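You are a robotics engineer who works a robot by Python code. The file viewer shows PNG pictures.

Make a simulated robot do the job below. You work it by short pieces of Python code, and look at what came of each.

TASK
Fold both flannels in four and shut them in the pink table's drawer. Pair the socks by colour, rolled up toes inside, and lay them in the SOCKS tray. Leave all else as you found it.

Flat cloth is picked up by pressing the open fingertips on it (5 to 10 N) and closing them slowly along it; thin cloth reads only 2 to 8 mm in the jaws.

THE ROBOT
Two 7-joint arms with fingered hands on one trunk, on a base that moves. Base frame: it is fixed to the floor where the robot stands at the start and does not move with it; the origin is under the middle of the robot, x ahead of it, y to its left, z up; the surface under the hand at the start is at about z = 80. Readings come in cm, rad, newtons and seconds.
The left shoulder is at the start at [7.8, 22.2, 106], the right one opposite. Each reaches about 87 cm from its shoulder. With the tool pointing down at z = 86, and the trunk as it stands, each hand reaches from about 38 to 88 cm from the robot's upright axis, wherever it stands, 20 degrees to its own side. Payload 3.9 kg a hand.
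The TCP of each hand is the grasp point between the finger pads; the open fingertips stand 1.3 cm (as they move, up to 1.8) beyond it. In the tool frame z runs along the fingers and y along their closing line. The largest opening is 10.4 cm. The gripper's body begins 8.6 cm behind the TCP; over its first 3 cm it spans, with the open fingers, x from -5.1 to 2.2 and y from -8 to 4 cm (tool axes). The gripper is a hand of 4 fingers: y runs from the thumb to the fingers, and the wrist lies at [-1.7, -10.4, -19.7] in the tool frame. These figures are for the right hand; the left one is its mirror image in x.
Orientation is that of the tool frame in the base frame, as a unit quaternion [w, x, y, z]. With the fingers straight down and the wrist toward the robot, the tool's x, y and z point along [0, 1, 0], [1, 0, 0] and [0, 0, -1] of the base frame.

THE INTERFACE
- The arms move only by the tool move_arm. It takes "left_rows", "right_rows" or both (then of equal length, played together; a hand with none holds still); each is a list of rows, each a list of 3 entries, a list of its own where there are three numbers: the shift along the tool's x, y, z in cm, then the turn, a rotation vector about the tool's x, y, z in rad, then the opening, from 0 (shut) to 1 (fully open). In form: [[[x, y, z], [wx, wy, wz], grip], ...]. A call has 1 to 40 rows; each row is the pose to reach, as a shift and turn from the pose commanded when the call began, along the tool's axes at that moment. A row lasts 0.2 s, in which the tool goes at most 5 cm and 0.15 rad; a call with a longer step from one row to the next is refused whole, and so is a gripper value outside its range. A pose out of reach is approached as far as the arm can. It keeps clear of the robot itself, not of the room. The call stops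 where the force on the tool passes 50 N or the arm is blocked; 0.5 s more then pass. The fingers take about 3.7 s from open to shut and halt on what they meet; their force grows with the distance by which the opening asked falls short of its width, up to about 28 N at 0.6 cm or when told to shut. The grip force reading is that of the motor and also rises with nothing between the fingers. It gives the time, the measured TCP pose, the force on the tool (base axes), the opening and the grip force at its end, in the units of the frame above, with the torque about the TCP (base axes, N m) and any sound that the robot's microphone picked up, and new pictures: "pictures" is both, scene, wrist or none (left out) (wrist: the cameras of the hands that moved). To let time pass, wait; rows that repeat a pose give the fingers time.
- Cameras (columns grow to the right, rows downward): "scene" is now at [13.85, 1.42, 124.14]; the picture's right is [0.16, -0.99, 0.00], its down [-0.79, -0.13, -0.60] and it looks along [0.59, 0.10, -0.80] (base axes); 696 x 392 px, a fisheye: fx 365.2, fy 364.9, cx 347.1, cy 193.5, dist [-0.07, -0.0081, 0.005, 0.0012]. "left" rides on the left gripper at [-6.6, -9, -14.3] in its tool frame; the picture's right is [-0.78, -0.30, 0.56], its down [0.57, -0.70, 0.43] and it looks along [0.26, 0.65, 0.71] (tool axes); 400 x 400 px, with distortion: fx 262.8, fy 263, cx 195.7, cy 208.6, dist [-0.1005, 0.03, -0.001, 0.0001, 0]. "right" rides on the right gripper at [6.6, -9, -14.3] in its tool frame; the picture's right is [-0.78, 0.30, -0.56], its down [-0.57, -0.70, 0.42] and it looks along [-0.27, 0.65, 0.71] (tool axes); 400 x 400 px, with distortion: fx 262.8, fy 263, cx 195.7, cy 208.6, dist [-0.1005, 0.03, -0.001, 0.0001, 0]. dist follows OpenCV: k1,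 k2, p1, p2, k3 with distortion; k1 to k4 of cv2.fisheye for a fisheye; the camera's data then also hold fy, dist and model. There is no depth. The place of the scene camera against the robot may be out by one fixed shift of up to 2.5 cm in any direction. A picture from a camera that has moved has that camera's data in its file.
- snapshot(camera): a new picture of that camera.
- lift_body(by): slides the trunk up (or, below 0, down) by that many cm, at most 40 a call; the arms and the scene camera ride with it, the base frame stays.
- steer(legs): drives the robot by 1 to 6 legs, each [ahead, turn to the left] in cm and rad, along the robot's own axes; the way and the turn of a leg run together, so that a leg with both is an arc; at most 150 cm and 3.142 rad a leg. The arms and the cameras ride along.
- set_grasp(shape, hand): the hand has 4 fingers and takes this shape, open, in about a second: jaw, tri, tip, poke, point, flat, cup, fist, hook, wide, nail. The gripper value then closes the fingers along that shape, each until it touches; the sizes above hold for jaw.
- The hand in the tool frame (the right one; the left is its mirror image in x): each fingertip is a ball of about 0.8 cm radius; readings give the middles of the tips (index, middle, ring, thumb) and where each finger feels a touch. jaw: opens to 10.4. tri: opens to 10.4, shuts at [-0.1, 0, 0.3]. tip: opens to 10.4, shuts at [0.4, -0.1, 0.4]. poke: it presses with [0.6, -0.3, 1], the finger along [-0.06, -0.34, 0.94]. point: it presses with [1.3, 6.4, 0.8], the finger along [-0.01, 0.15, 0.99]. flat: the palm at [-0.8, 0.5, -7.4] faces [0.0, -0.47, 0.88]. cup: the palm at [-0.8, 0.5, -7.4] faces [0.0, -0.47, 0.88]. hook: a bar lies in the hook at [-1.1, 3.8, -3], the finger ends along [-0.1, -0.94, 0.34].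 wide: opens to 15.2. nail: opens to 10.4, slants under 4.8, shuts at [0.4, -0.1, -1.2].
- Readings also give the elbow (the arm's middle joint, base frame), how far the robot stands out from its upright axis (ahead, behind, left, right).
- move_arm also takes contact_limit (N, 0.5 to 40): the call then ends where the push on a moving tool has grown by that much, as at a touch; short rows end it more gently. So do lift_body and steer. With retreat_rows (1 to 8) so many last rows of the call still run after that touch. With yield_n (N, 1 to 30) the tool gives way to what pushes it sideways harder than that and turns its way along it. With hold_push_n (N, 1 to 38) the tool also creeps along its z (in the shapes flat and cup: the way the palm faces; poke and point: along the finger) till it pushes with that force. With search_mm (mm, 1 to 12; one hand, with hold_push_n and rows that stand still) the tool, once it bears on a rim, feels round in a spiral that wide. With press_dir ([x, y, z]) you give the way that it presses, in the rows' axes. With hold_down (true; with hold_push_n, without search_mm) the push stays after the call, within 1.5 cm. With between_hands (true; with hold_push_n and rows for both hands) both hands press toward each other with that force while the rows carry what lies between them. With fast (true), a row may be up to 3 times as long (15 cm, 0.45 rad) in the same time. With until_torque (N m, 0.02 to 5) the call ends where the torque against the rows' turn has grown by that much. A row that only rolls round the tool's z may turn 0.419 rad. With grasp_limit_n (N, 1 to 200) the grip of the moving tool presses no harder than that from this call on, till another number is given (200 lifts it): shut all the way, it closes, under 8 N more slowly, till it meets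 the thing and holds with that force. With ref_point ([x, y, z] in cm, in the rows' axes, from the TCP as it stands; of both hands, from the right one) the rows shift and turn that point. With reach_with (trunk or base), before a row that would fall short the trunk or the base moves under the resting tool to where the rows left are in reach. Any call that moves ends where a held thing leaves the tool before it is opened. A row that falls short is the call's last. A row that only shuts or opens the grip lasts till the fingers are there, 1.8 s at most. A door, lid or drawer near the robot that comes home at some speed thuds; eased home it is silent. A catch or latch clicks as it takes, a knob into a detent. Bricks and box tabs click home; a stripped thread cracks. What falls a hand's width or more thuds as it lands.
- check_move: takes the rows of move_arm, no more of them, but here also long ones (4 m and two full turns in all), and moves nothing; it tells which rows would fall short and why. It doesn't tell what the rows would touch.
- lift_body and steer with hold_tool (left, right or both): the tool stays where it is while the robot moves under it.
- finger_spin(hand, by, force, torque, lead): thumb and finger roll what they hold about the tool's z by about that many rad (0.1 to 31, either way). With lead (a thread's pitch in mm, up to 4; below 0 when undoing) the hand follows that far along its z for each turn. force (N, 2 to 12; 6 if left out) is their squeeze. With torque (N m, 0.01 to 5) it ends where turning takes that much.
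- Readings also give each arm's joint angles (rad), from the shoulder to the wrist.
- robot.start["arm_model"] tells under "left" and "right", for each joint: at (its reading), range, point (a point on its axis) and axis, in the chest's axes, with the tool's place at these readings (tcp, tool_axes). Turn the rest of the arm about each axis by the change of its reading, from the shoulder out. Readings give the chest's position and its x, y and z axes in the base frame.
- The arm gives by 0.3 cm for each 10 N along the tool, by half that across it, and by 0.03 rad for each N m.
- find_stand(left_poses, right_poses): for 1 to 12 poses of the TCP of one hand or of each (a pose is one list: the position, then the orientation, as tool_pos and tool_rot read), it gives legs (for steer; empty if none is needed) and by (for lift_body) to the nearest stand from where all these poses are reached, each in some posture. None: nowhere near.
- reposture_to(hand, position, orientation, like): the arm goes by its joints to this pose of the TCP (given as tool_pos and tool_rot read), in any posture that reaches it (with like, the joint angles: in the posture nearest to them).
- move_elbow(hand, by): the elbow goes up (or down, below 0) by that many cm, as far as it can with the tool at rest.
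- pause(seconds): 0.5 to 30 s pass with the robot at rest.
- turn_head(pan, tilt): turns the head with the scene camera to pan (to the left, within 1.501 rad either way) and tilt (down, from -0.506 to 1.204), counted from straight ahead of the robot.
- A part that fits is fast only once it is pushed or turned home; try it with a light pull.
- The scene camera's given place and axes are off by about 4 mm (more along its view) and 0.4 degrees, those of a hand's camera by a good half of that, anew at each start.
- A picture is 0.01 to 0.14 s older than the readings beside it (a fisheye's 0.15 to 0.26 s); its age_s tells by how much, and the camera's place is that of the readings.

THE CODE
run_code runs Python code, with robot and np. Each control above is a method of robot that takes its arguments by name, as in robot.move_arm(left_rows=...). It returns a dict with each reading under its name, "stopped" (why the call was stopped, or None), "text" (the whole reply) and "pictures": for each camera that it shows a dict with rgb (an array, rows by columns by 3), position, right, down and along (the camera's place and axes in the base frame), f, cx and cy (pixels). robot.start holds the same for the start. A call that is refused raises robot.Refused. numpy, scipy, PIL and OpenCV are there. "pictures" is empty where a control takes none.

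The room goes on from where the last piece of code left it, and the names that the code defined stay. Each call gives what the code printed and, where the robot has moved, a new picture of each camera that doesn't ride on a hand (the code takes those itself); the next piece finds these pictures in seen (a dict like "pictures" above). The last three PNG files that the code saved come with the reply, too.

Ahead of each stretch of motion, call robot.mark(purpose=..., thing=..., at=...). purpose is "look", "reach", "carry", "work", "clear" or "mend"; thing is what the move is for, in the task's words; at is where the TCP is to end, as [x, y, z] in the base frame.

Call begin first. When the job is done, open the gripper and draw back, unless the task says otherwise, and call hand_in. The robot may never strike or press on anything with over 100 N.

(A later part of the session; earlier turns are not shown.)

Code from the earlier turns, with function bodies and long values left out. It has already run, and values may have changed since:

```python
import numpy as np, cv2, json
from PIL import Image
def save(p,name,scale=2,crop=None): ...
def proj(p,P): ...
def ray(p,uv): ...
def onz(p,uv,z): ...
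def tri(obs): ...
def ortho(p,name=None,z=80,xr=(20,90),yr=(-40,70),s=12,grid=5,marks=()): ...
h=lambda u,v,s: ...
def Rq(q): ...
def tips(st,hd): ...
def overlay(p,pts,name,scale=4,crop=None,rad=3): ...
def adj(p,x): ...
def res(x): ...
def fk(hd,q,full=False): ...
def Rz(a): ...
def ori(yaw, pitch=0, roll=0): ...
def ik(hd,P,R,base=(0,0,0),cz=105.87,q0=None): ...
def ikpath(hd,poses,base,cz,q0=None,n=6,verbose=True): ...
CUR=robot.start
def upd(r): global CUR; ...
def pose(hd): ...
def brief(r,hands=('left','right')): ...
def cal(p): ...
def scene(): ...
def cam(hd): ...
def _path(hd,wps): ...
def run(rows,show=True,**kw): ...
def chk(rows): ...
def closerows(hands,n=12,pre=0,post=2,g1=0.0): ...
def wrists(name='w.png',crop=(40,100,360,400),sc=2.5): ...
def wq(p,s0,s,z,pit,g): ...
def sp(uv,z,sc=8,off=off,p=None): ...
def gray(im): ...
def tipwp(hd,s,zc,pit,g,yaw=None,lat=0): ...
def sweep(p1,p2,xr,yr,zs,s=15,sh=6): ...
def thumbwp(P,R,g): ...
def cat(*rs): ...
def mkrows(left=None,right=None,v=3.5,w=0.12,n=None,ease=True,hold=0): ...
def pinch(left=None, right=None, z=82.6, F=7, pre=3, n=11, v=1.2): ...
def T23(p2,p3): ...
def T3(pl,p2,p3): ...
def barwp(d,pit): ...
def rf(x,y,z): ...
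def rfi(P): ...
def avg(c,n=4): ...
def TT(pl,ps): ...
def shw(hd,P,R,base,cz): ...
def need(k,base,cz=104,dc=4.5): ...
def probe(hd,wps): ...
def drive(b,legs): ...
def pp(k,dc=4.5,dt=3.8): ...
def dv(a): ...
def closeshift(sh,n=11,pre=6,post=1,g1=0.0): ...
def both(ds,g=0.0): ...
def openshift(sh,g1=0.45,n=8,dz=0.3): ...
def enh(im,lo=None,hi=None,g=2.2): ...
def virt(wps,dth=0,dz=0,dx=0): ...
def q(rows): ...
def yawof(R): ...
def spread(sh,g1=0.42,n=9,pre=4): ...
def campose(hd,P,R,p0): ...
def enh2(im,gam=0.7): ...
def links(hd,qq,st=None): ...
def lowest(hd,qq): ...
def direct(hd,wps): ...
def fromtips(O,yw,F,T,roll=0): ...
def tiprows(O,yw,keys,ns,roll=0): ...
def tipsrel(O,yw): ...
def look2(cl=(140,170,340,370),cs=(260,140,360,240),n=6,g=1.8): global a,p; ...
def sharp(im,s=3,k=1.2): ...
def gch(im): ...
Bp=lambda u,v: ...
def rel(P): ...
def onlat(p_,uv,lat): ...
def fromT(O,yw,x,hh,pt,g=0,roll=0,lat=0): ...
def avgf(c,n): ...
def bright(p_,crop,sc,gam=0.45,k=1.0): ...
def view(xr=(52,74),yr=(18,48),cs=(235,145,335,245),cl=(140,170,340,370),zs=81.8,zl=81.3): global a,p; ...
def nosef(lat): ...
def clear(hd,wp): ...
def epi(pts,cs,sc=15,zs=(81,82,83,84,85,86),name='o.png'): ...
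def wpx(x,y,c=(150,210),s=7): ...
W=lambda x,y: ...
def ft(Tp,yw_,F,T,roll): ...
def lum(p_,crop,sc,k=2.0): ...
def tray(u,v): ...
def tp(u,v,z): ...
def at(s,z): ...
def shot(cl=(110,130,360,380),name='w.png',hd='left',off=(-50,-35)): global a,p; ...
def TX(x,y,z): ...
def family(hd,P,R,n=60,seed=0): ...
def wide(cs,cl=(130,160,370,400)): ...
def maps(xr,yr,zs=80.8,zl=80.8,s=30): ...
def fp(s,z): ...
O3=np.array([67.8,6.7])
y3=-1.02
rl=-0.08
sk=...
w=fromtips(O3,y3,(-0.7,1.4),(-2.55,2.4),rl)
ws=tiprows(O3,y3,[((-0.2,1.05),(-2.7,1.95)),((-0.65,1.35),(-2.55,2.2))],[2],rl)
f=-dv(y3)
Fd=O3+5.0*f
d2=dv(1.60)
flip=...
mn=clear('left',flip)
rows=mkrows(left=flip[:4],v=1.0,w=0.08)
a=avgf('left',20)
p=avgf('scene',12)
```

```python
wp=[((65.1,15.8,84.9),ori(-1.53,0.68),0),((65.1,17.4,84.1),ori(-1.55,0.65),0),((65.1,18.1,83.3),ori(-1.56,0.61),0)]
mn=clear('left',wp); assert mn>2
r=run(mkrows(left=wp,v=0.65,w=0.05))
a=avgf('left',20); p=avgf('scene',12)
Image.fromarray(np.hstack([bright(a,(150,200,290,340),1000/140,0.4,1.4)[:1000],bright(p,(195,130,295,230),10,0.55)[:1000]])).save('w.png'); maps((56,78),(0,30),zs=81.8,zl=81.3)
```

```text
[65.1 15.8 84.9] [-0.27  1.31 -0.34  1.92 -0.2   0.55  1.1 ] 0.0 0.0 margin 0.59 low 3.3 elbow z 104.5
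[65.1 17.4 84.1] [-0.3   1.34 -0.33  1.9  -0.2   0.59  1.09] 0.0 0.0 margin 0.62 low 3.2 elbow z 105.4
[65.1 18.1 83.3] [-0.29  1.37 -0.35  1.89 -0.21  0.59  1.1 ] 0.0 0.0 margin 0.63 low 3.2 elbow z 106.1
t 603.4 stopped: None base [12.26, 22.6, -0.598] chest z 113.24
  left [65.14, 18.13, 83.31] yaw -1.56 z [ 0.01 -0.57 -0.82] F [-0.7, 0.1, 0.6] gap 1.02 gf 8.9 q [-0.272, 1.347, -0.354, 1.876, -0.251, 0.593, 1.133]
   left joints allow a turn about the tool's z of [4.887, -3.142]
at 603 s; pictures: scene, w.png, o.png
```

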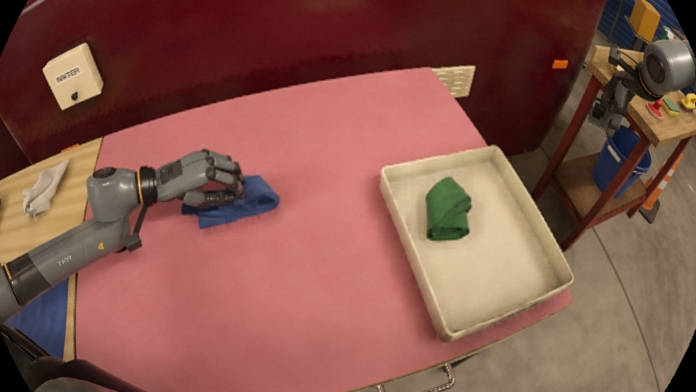

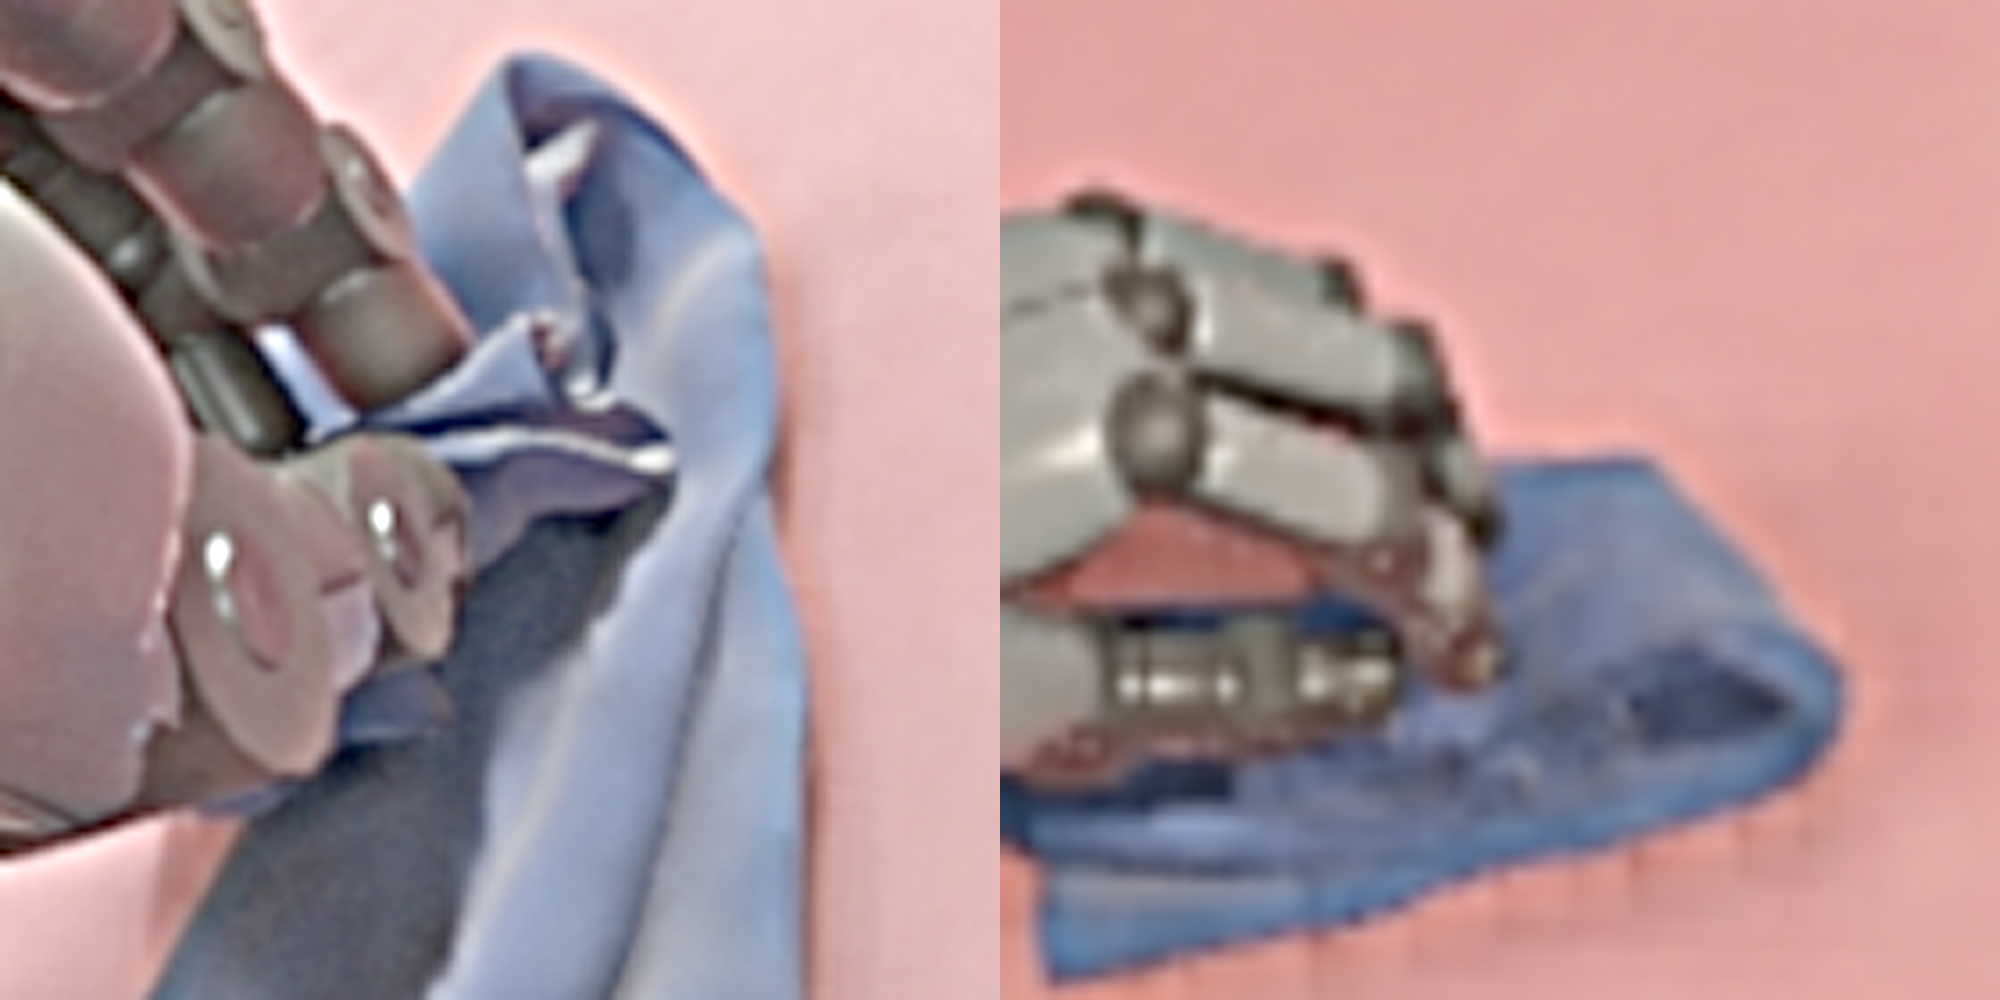

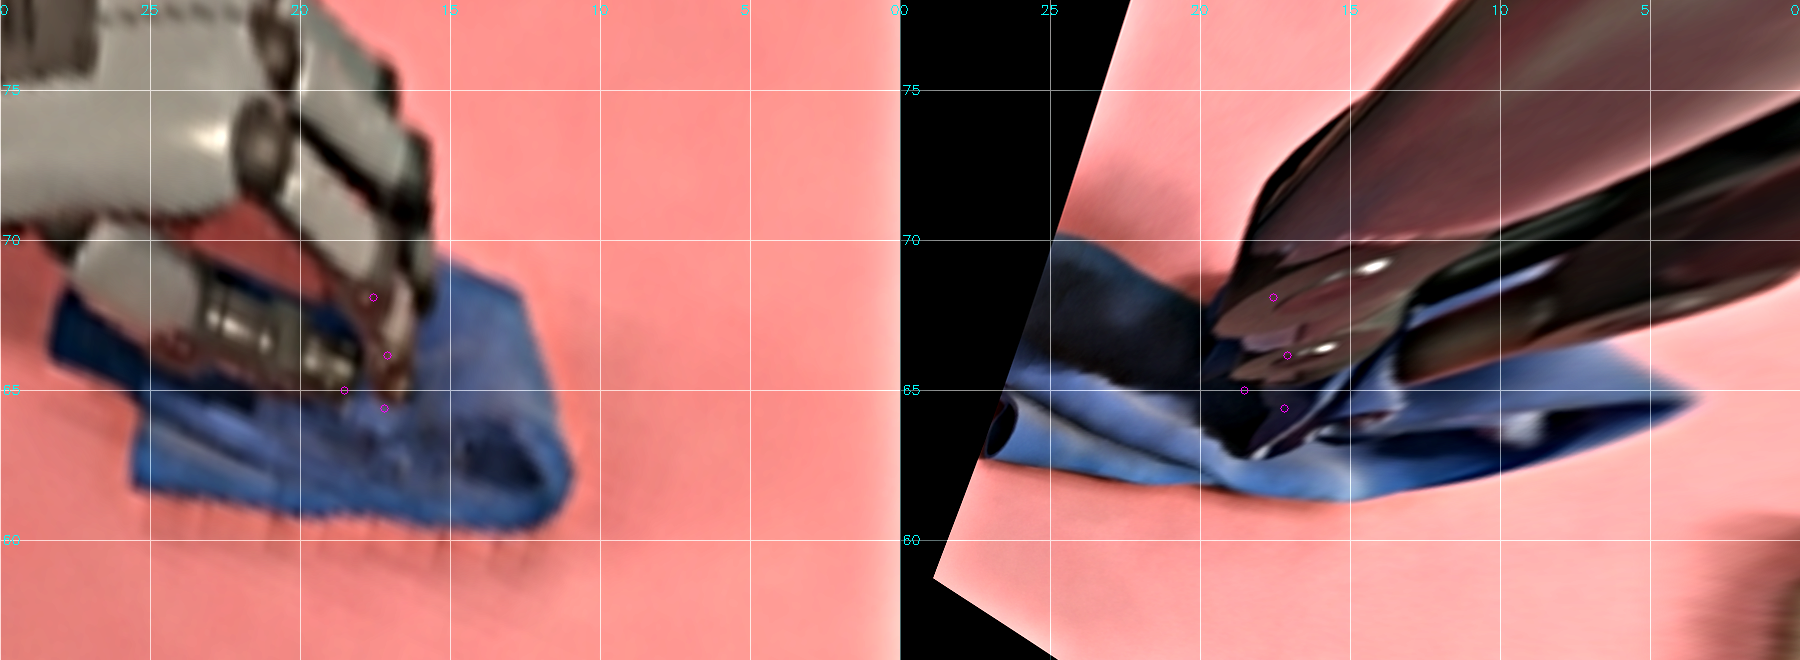

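```python
y4=-1.56; O4=np.array([65.15,16.9])
wp=[((65.15,17.6,82.95),ori(y4,0.59),0),((*O4,82.85),ori(y4,0.58),0)]
r=run(direct('left',[((65.15,17.9,83.1),ori(y4,0.6),0)]+wp+[wp[-1]]),show=False)
print(tipsrel(O4,y4))
rk=[((0.95,2.8),(-0.55,1.85)),((0.95,2.85),(-0.9,1.85)),((0.95,2.85),(-2.3,1.85)),((0.8,2.85),(-3.8,1.95))]
ws=tiprows(O4,y4,rk,[2,4,4])
rows=direct('left',ws); print(q(rows))
robot.mark(purpose='clear',thing='blue socks: let the second turn drop',at=ws[-1][0].round(1).tolist())
r=run(rows); print(tipsrel(O4,y4))
a=avgf('left',20); p=avgf('scene',12)
Image.fromarray(np.hstack([bright(a,(140,170,320,350),1000/180,0.45,1.4)[:1000],bright(p,(190,135,290,235),10,0.55)[:1000]])).save('w.png'); maps((56,78),(4,32),zs=81.8,zl=81.8)
```

```text
[[0.95, -0.82, 2.94], [1.05, 0.96, 2.93], [0.63, 2.88, 3.06], [-0.42, -0.2, 2.24]]
OK
t 606.7 stopped: None base [12.26, 22.6, -0.598] chest z 113.24
  left [65.17, 18.42, 83.02] yaw -1.56 z [ 0.   -0.19 -0.98] F [-0.9, -0.1, 0.3] gap 3.0 gf 0.0 q [0.241, 1.681, -0.82, 1.943, -0.593, 0.459, 1.709]
   left joints allow a turn about the tool's z of [5.411, -0.349]
[[0.81, -0.9, 2.84], [0.88, 1.09, 2.84], [0.79, 3.07, 3.29], [-3.79, 0.1, 2.04]]
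at 607 s; pictures: scene, w.png, o.png
```

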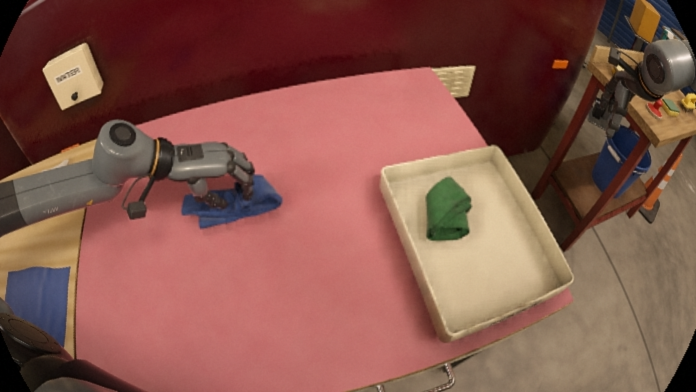

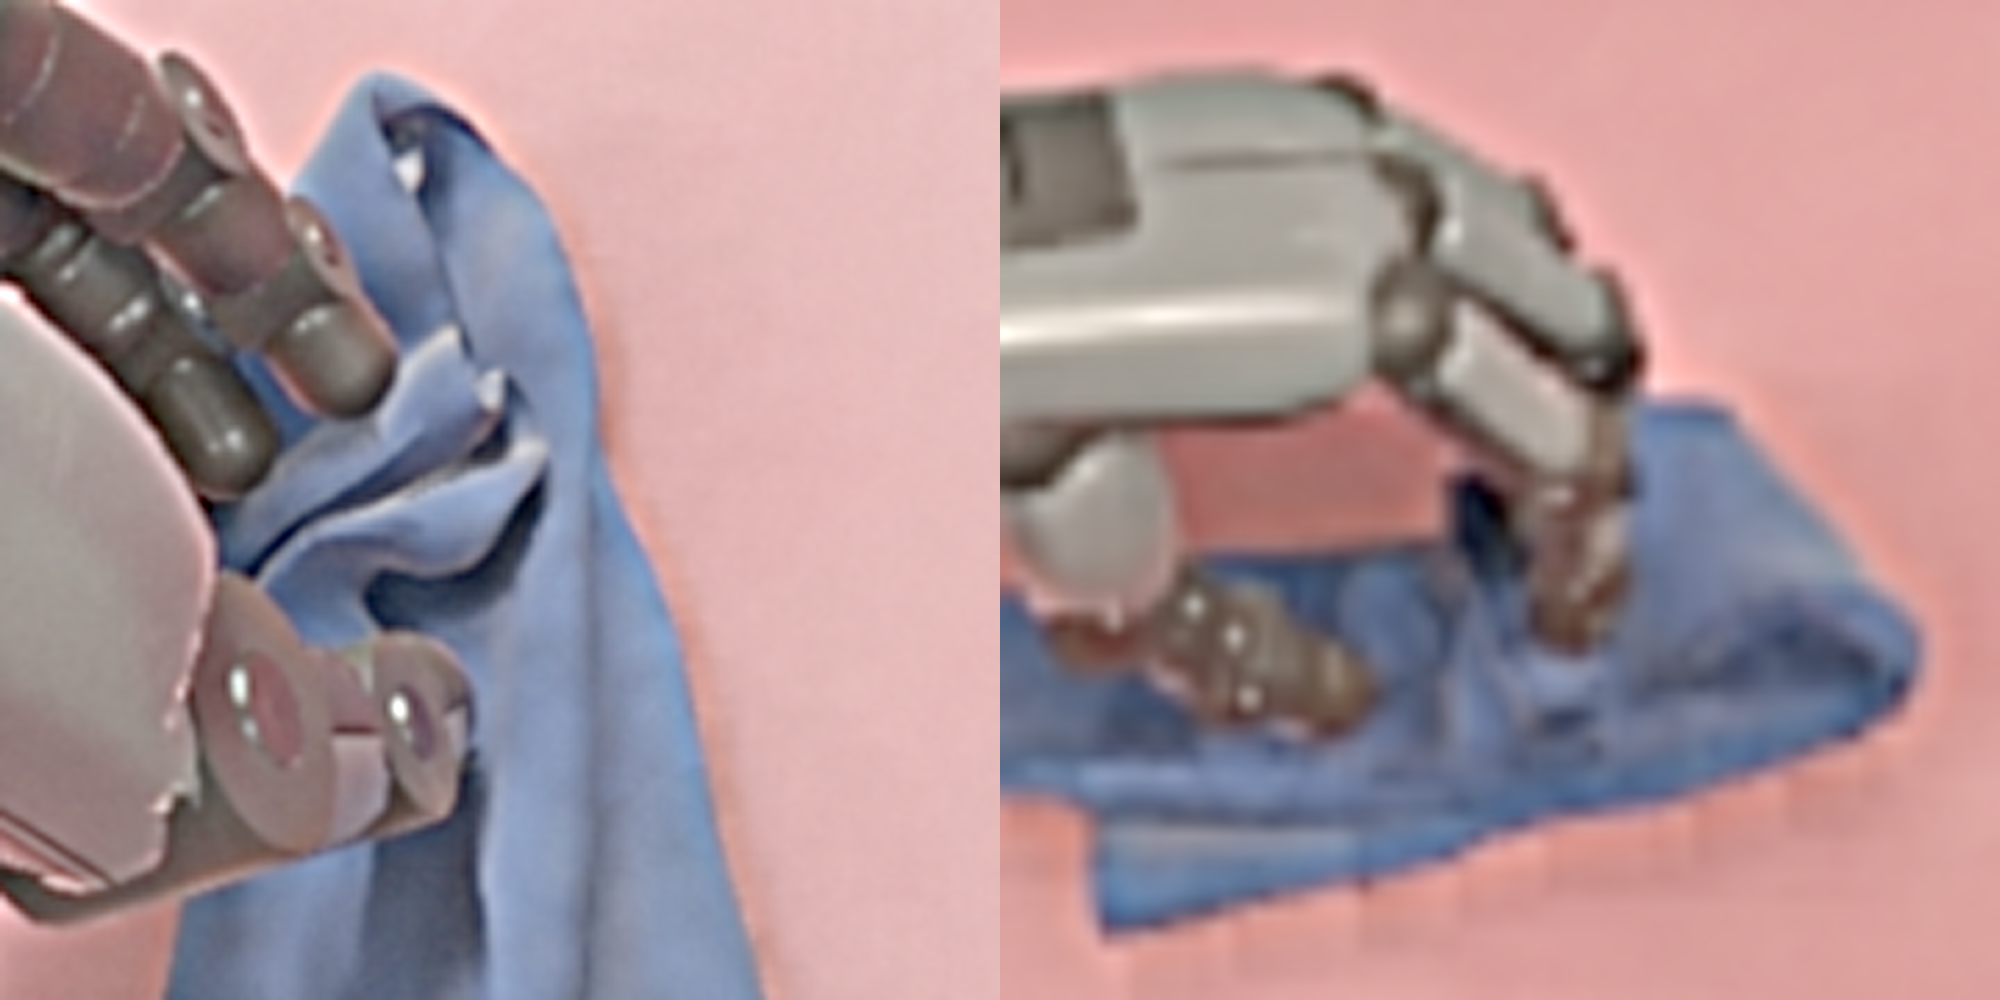

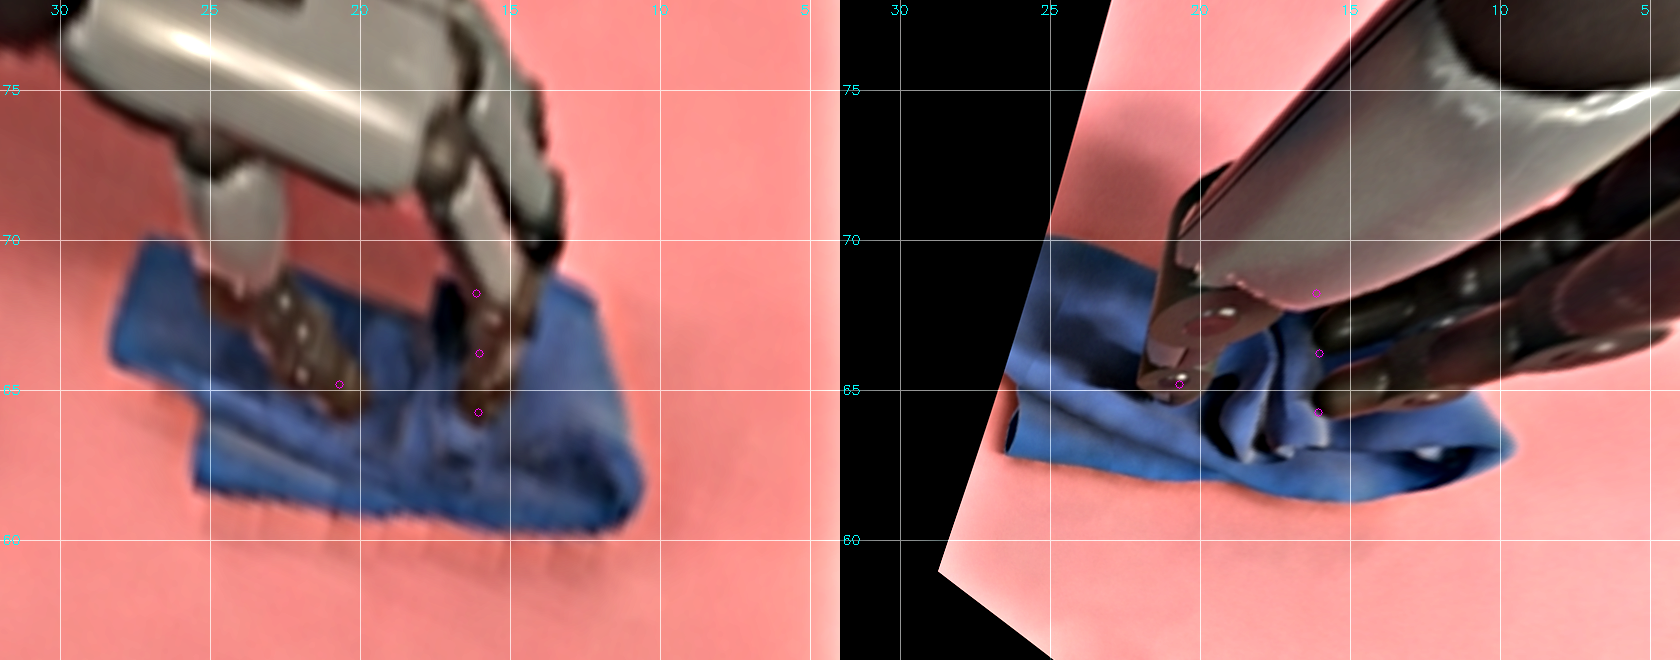

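```python
O5=np.array([64.7,11.0]); y5=-1.4
app=[fromtips(O4,y4,(0.9,4.9),(-3.9,4.3),rl/2),fromtips(O5,y5,(1.6,4.4),(-3.6,5.3),rl),fromtips(O5,y5,(1.9,1.02),(-2.7,4.3),rl)]
print(clear('left',app)); rows=mkrows(left=app,v=1.3,w=0.07); print(len(rows['left_rows']),q(rows))
```

```text
[65.1 18.4 85.2] [ 0.36  1.73 -0.87  1.94 -0.69  0.55  1.9 ] 0.02 0.0 margin 0.57 low 14.1 elbow z 116.8
[64.6 11.9 85.4] [ 0.88  1.45 -1.09  1.82 -1.4   0.88  2.85] 0.0 0.0 margin 0.15 low 21.0 elbow z 113.8
[64.7 11.2 83.2] [ 1.49  1.14 -1.76  1.53 -1.29  1.12  2.97] 0.01 0.0 margin 0.03 low 20.9 elbow z 118.6
14.1
22 OK
at 607 s; pictures: scene
```

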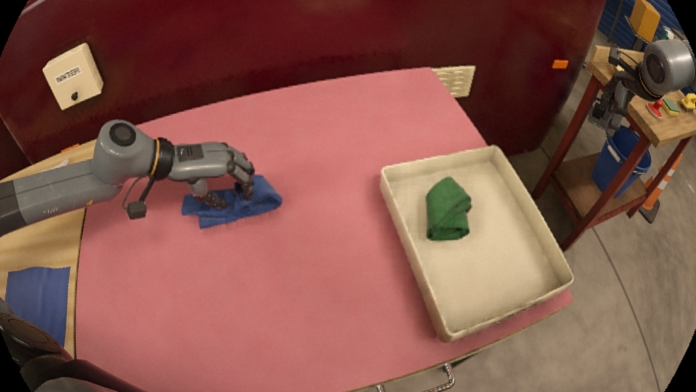

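```python
O5=np.array([64.7,11.0]); y5=-1.52
app=[fromtips(O4,y4,(0.9,4.9),(-3.9,4.3),rl/2),fromtips(O5,y5,(1.6,4.4),(-3.6,5.3),rl),fromtips(O5,y5,(1.9,1.02),(-2.7,4.3),rl)]
print(clear('left',app)); rows=mkrows(left=app,v=1.3,w=0.07); print(len(rows['left_rows']),q(rows))
robot.mark(purpose='reach',thing='blue socks: rear of the packet',at=app[-1][0].round(1).tolist())
r=run(rows); print(tipsrel(O5,y5))
a=avgf('left',20); p=avgf('scene',12)
Image.fromarray(np.hstack([bright(a,(140,190,350,400),1000/210,0.5,1.2)[:1000],bright(p,(175,130,305,240),1000/110,0.55)[:1000]])).save('w.png'); maps((56,78),(4,32),zs=81.8,zl=81.8)
```

```text
[65.1 18.4 85.2] [ 0.36  1.73 -0.87  1.94 -0.69  0.55  1.9 ] 0.02 0.0 margin 0.57 low 14.1 elbow z 116.8
[64.7 11.9 85.4] [ 0.87  1.42 -1.08  1.78 -1.34  0.91  2.68] 0.0 0.0 margin 0.32 low 20.4 elbow z 113.2
[64.7 11.2 83.2] [ 1.13  1.1  -1.25  1.52 -1.56  1.36  2.9 ] 0.0 0.0 margin 0.1 low 20.9 elbow z 111.8
14.1
23 OK
t 611.5 stopped: None base [12.26, 22.6, -0.598] chest z 113.24
  left [64.73, 11.17, 83.17] yaw -1.47 z [-0.12  0.57 -0.81] F [-0.4, 0.3, -0.7] gap 3.96 gf 0.0 q [1.138, 1.091, -1.253, 1.508, -1.555, 1.358, 2.896]
   left joints allow a turn about the tool's z of [1.396, 0.0]
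[[1.79, -0.84, 1.13], [1.83, 1.07, 0.91], [1.93, 3.23, 1.06], [-2.59, 0.05, 4.37]]
at 611 s; pictures: scene, o.png
```

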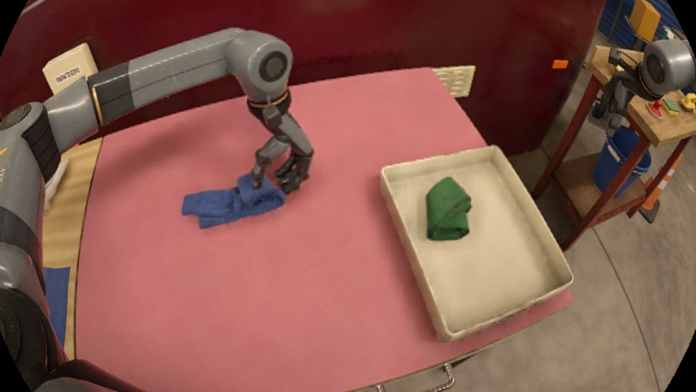

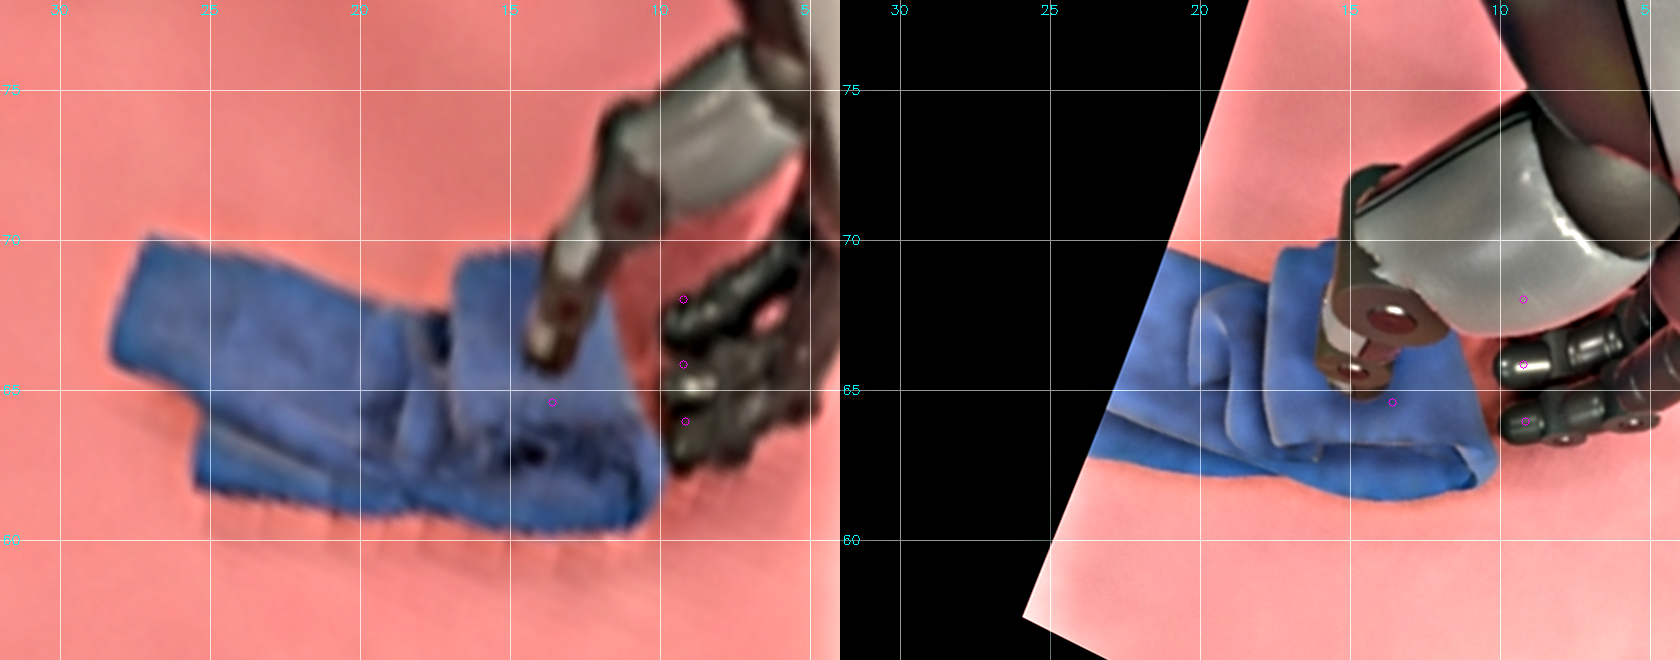

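```python
Image.fromarray(np.hstack([bright(a,(150,200,350,400),5,0.5,1.2)[:1000],bright(p,(200,145,300,245),10,0.55,1.3)[:1000]])).save('w.png')
```

```text
at 611 s; pictures: w.png
```

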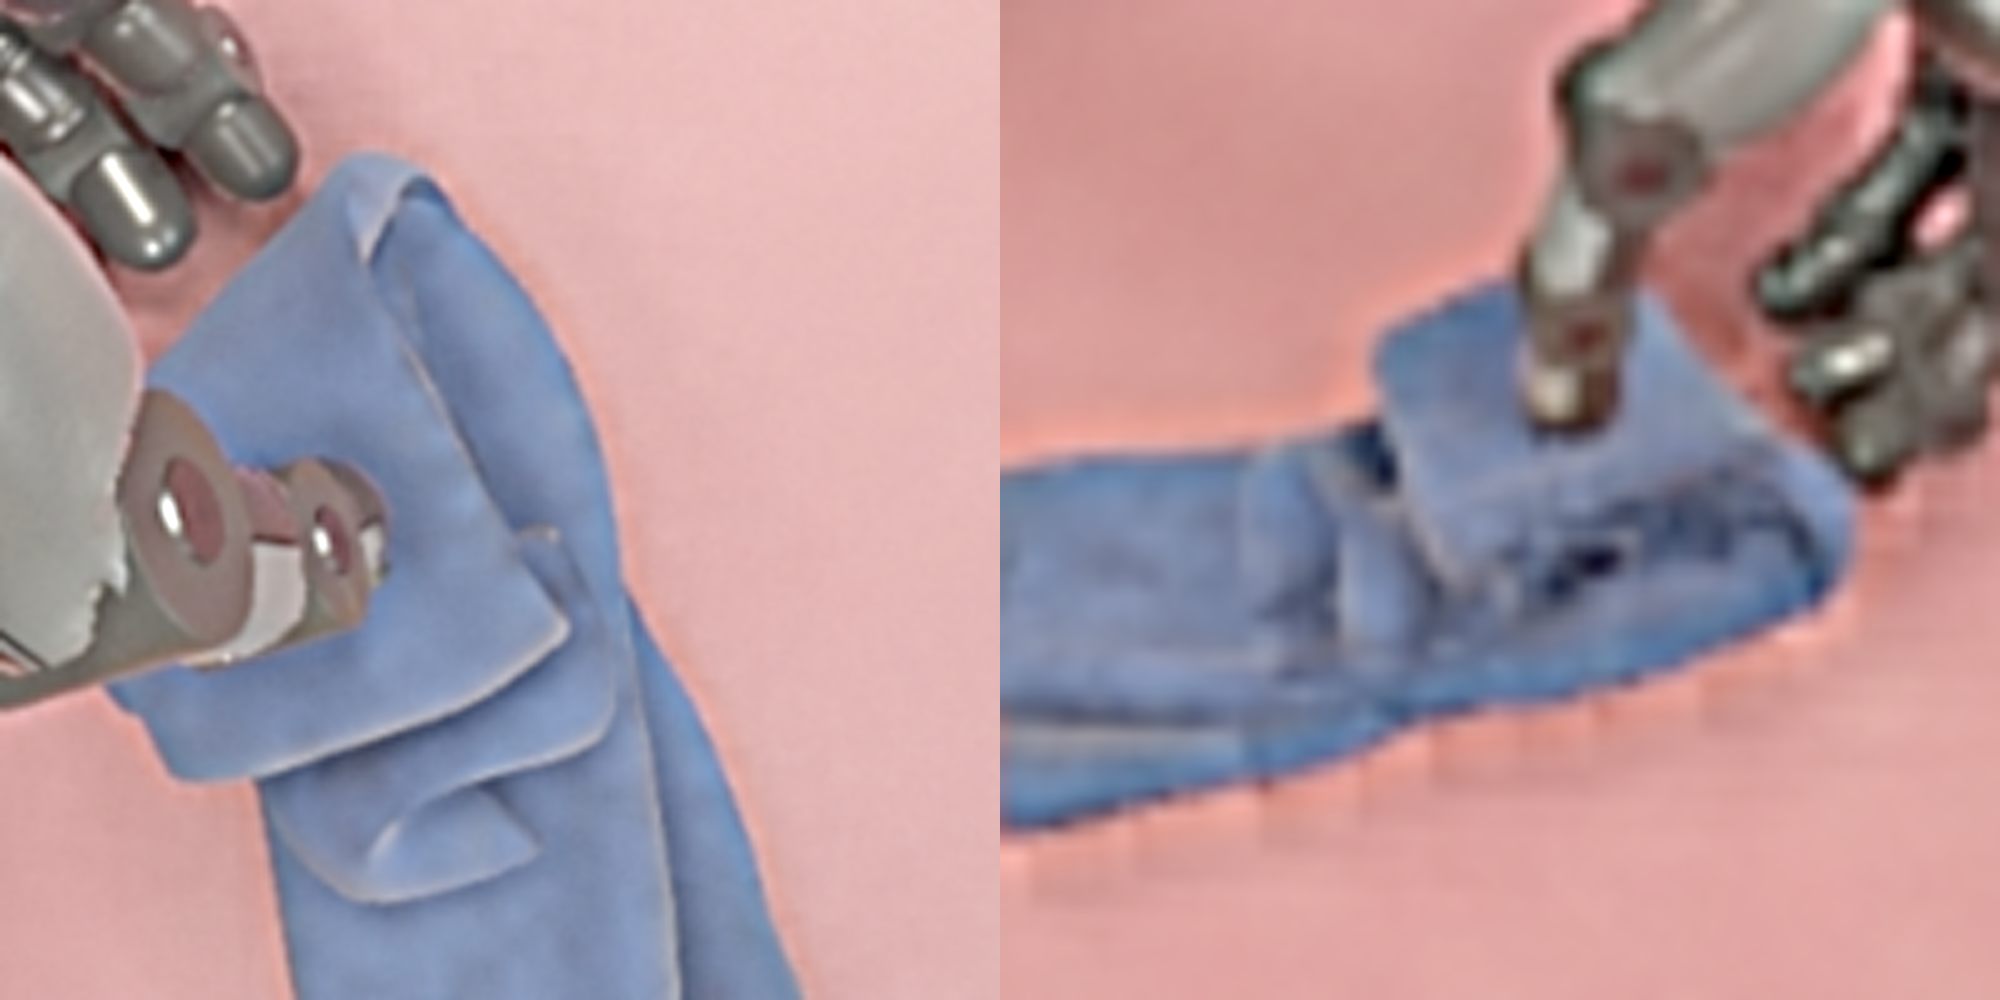

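```python
O6=np.array([65.5,11.0]); y6=-1.54
ka=[fromtips(np.array([65.0,11]),y6,(1.6,1.05),(-7,4.7),rl),fromtips(O6,y6,(1.25,1.05),(-10.4,3.3),rl),fromtips(O6,y6,(1.15,1.05),(-10.6,1.75),rl)]
rows=mkrows(left=ka,v=1.2,w=0.07,n=15); print(len(rows['left_rows']),q(rows)); print(clear('left',ka))
robot.mark(purpose='work',thing='blue socks: tuck the toe in',at=fromtips(O6,y6,(1.1,1.05),(-7.3,1.75),rl)[0].round(1).tolist())
r=run(rows); print(tipsrel(O6,y6))
a=avgf('left',12); p=avgf('scene',12)
Image.fromarray(np.hstack([bright(a,(130,160,350,380),1000/220,0.5,1.2)[:1000,:1000],bright(p,(195,145,295,245),10,0.55,1.3)[:1000]])).save('w.png'); maps((56,78),(4,32),zs=81.8,zl=81.8)
```

```text
15 OK
[65.  13.6 83.4] [ 0.99  1.32 -1.17  1.69 -1.47  1.13  2.77] 0.0 0.0 margin 0.23 low 20.5 elbow z 112.6
[65.4 15.5 82.7] [ 0.8   1.48 -1.09  1.78 -1.29  0.87  2.55] 0.0 0.0 margin 0.45 low 17.6 elbow z 113.3
[65.4 15.7 82. ] [ 0.66  1.53 -1.05  1.8  -1.14  0.72  2.37] 0.0 0.0 margin 0.63 low 14.6 elbow z 113.1
14.6
t 614.7 stopped: None base [12.26, 22.6, -0.598] chest z 113.23
  left [65.48, 15.7, 81.98] yaw -1.54 z [-0.07  0.06 -1.  ] F [-0.6, 0.0, -0.1] gap 9.6 gf 0.0 q [0.668, 1.513, -1.042, 1.796, -1.161, 0.724, 2.375]
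   left joints allow a turn about the tool's z of [5.76, -0.349]
[[0.92, -1.1, 1.16], [1.13, 1.17, 1.03], [1.21, 3.57, 1.16], [-10.53, 0.13, 2.02]]
at 615 s; pictures: scene, w.png, o.png
```

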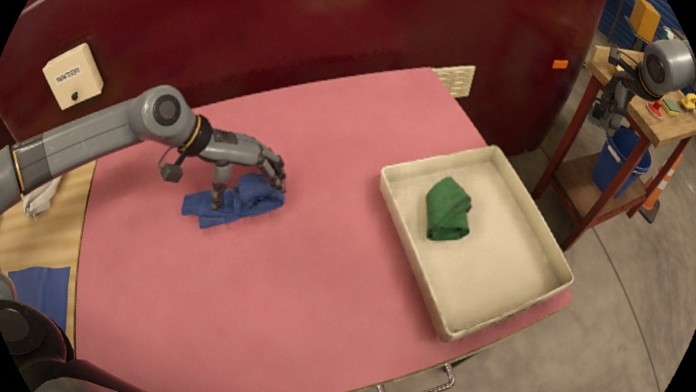

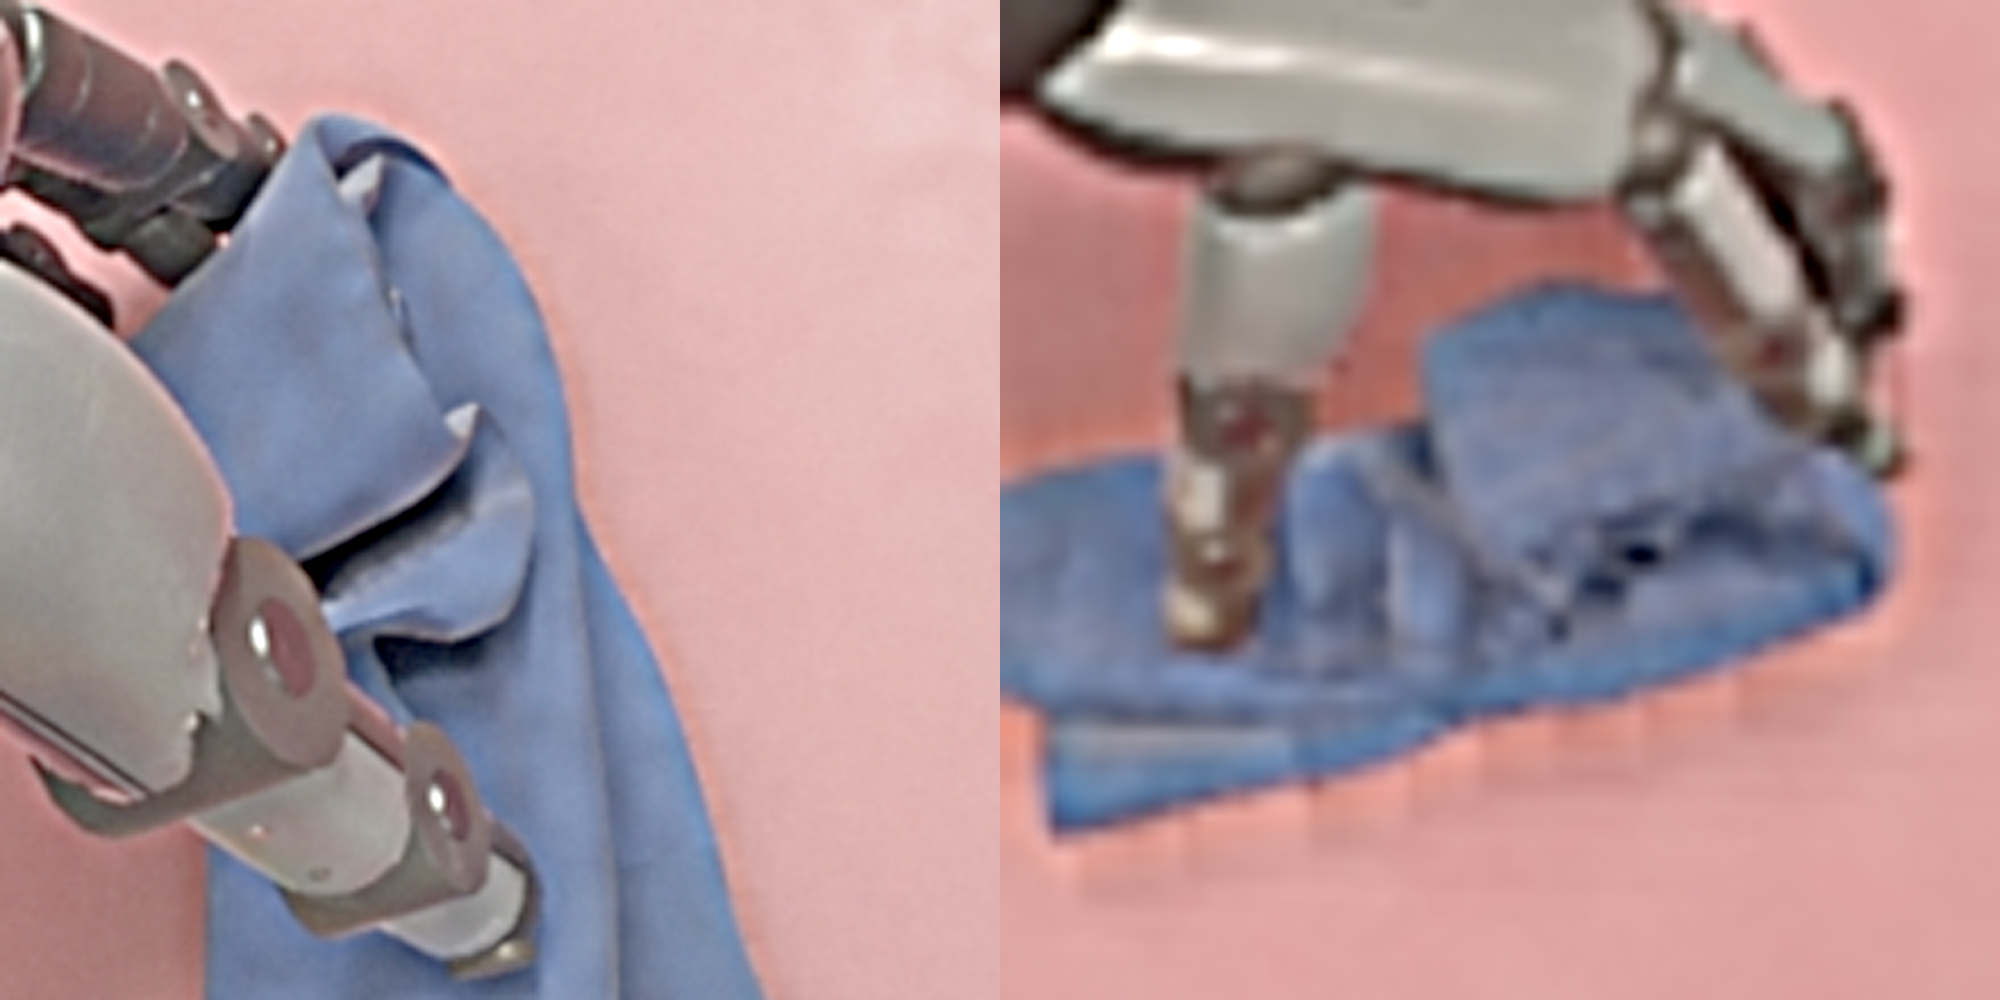

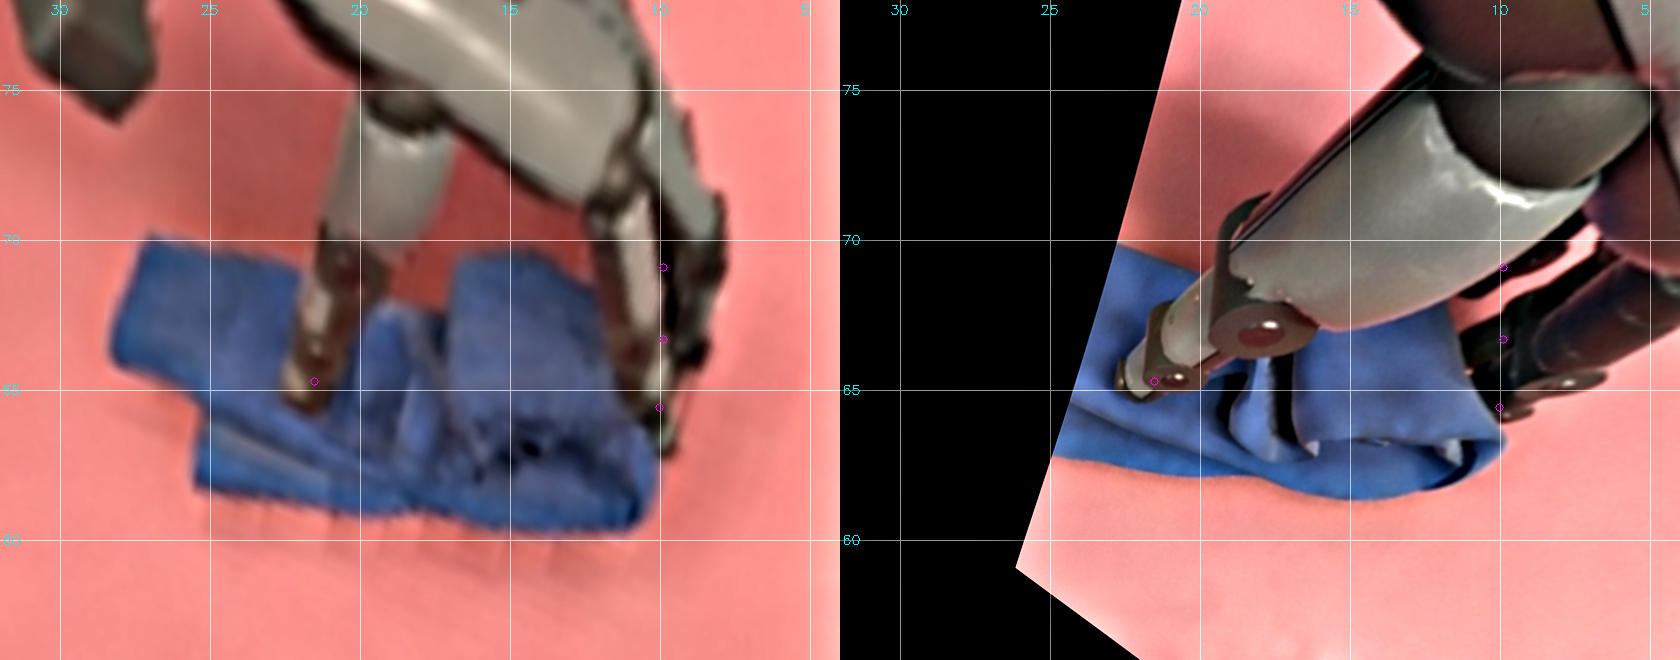

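```python
ws=tiprows(O6,y6,[((1.15,1.05),(-10.6,1.75)),((1.15,1.05),(-10.1,1.5)),((1.1,1.05),(-7.7,1.55))],[2,7],rl)
r=run(direct('left',ws)); print(tipsrel(O6,y6))
a=avgf('left',12); p=avgf('scene',12)
Image.fromarray(np.hstack([bright(a,(130,160,330,360),5,0.5,1.2)[:1000,:1000],bright(p,(195,145,295,245),10,0.55,1.3)[:1000]])).save('w.png'); maps((56,78),(4,32),zs=81.8,zl=81.8)
```

```text
t 617.0 stopped: None base [12.26, 22.6, -0.598] chest z 113.24
  left [65.37, 14.34, 81.89] yaw -1.53 z [-0.08  0.05 -0.99] F [-0.5, 0.0, -0.4] gap 5.97 gf 4.3 q [0.7, 1.471, -1.054, 1.773, -1.19, 0.737, 2.424]
   left joints allow a turn about the tool's z of [5.76, -0.175]
[[0.25, -1.02, 1.18], [1.01, 0.99, 0.98], [0.69, 3.27, 1.15], [-6.6, -0.21, 1.57]]
at 617 s; pictures: scene, w.png, o.png
```

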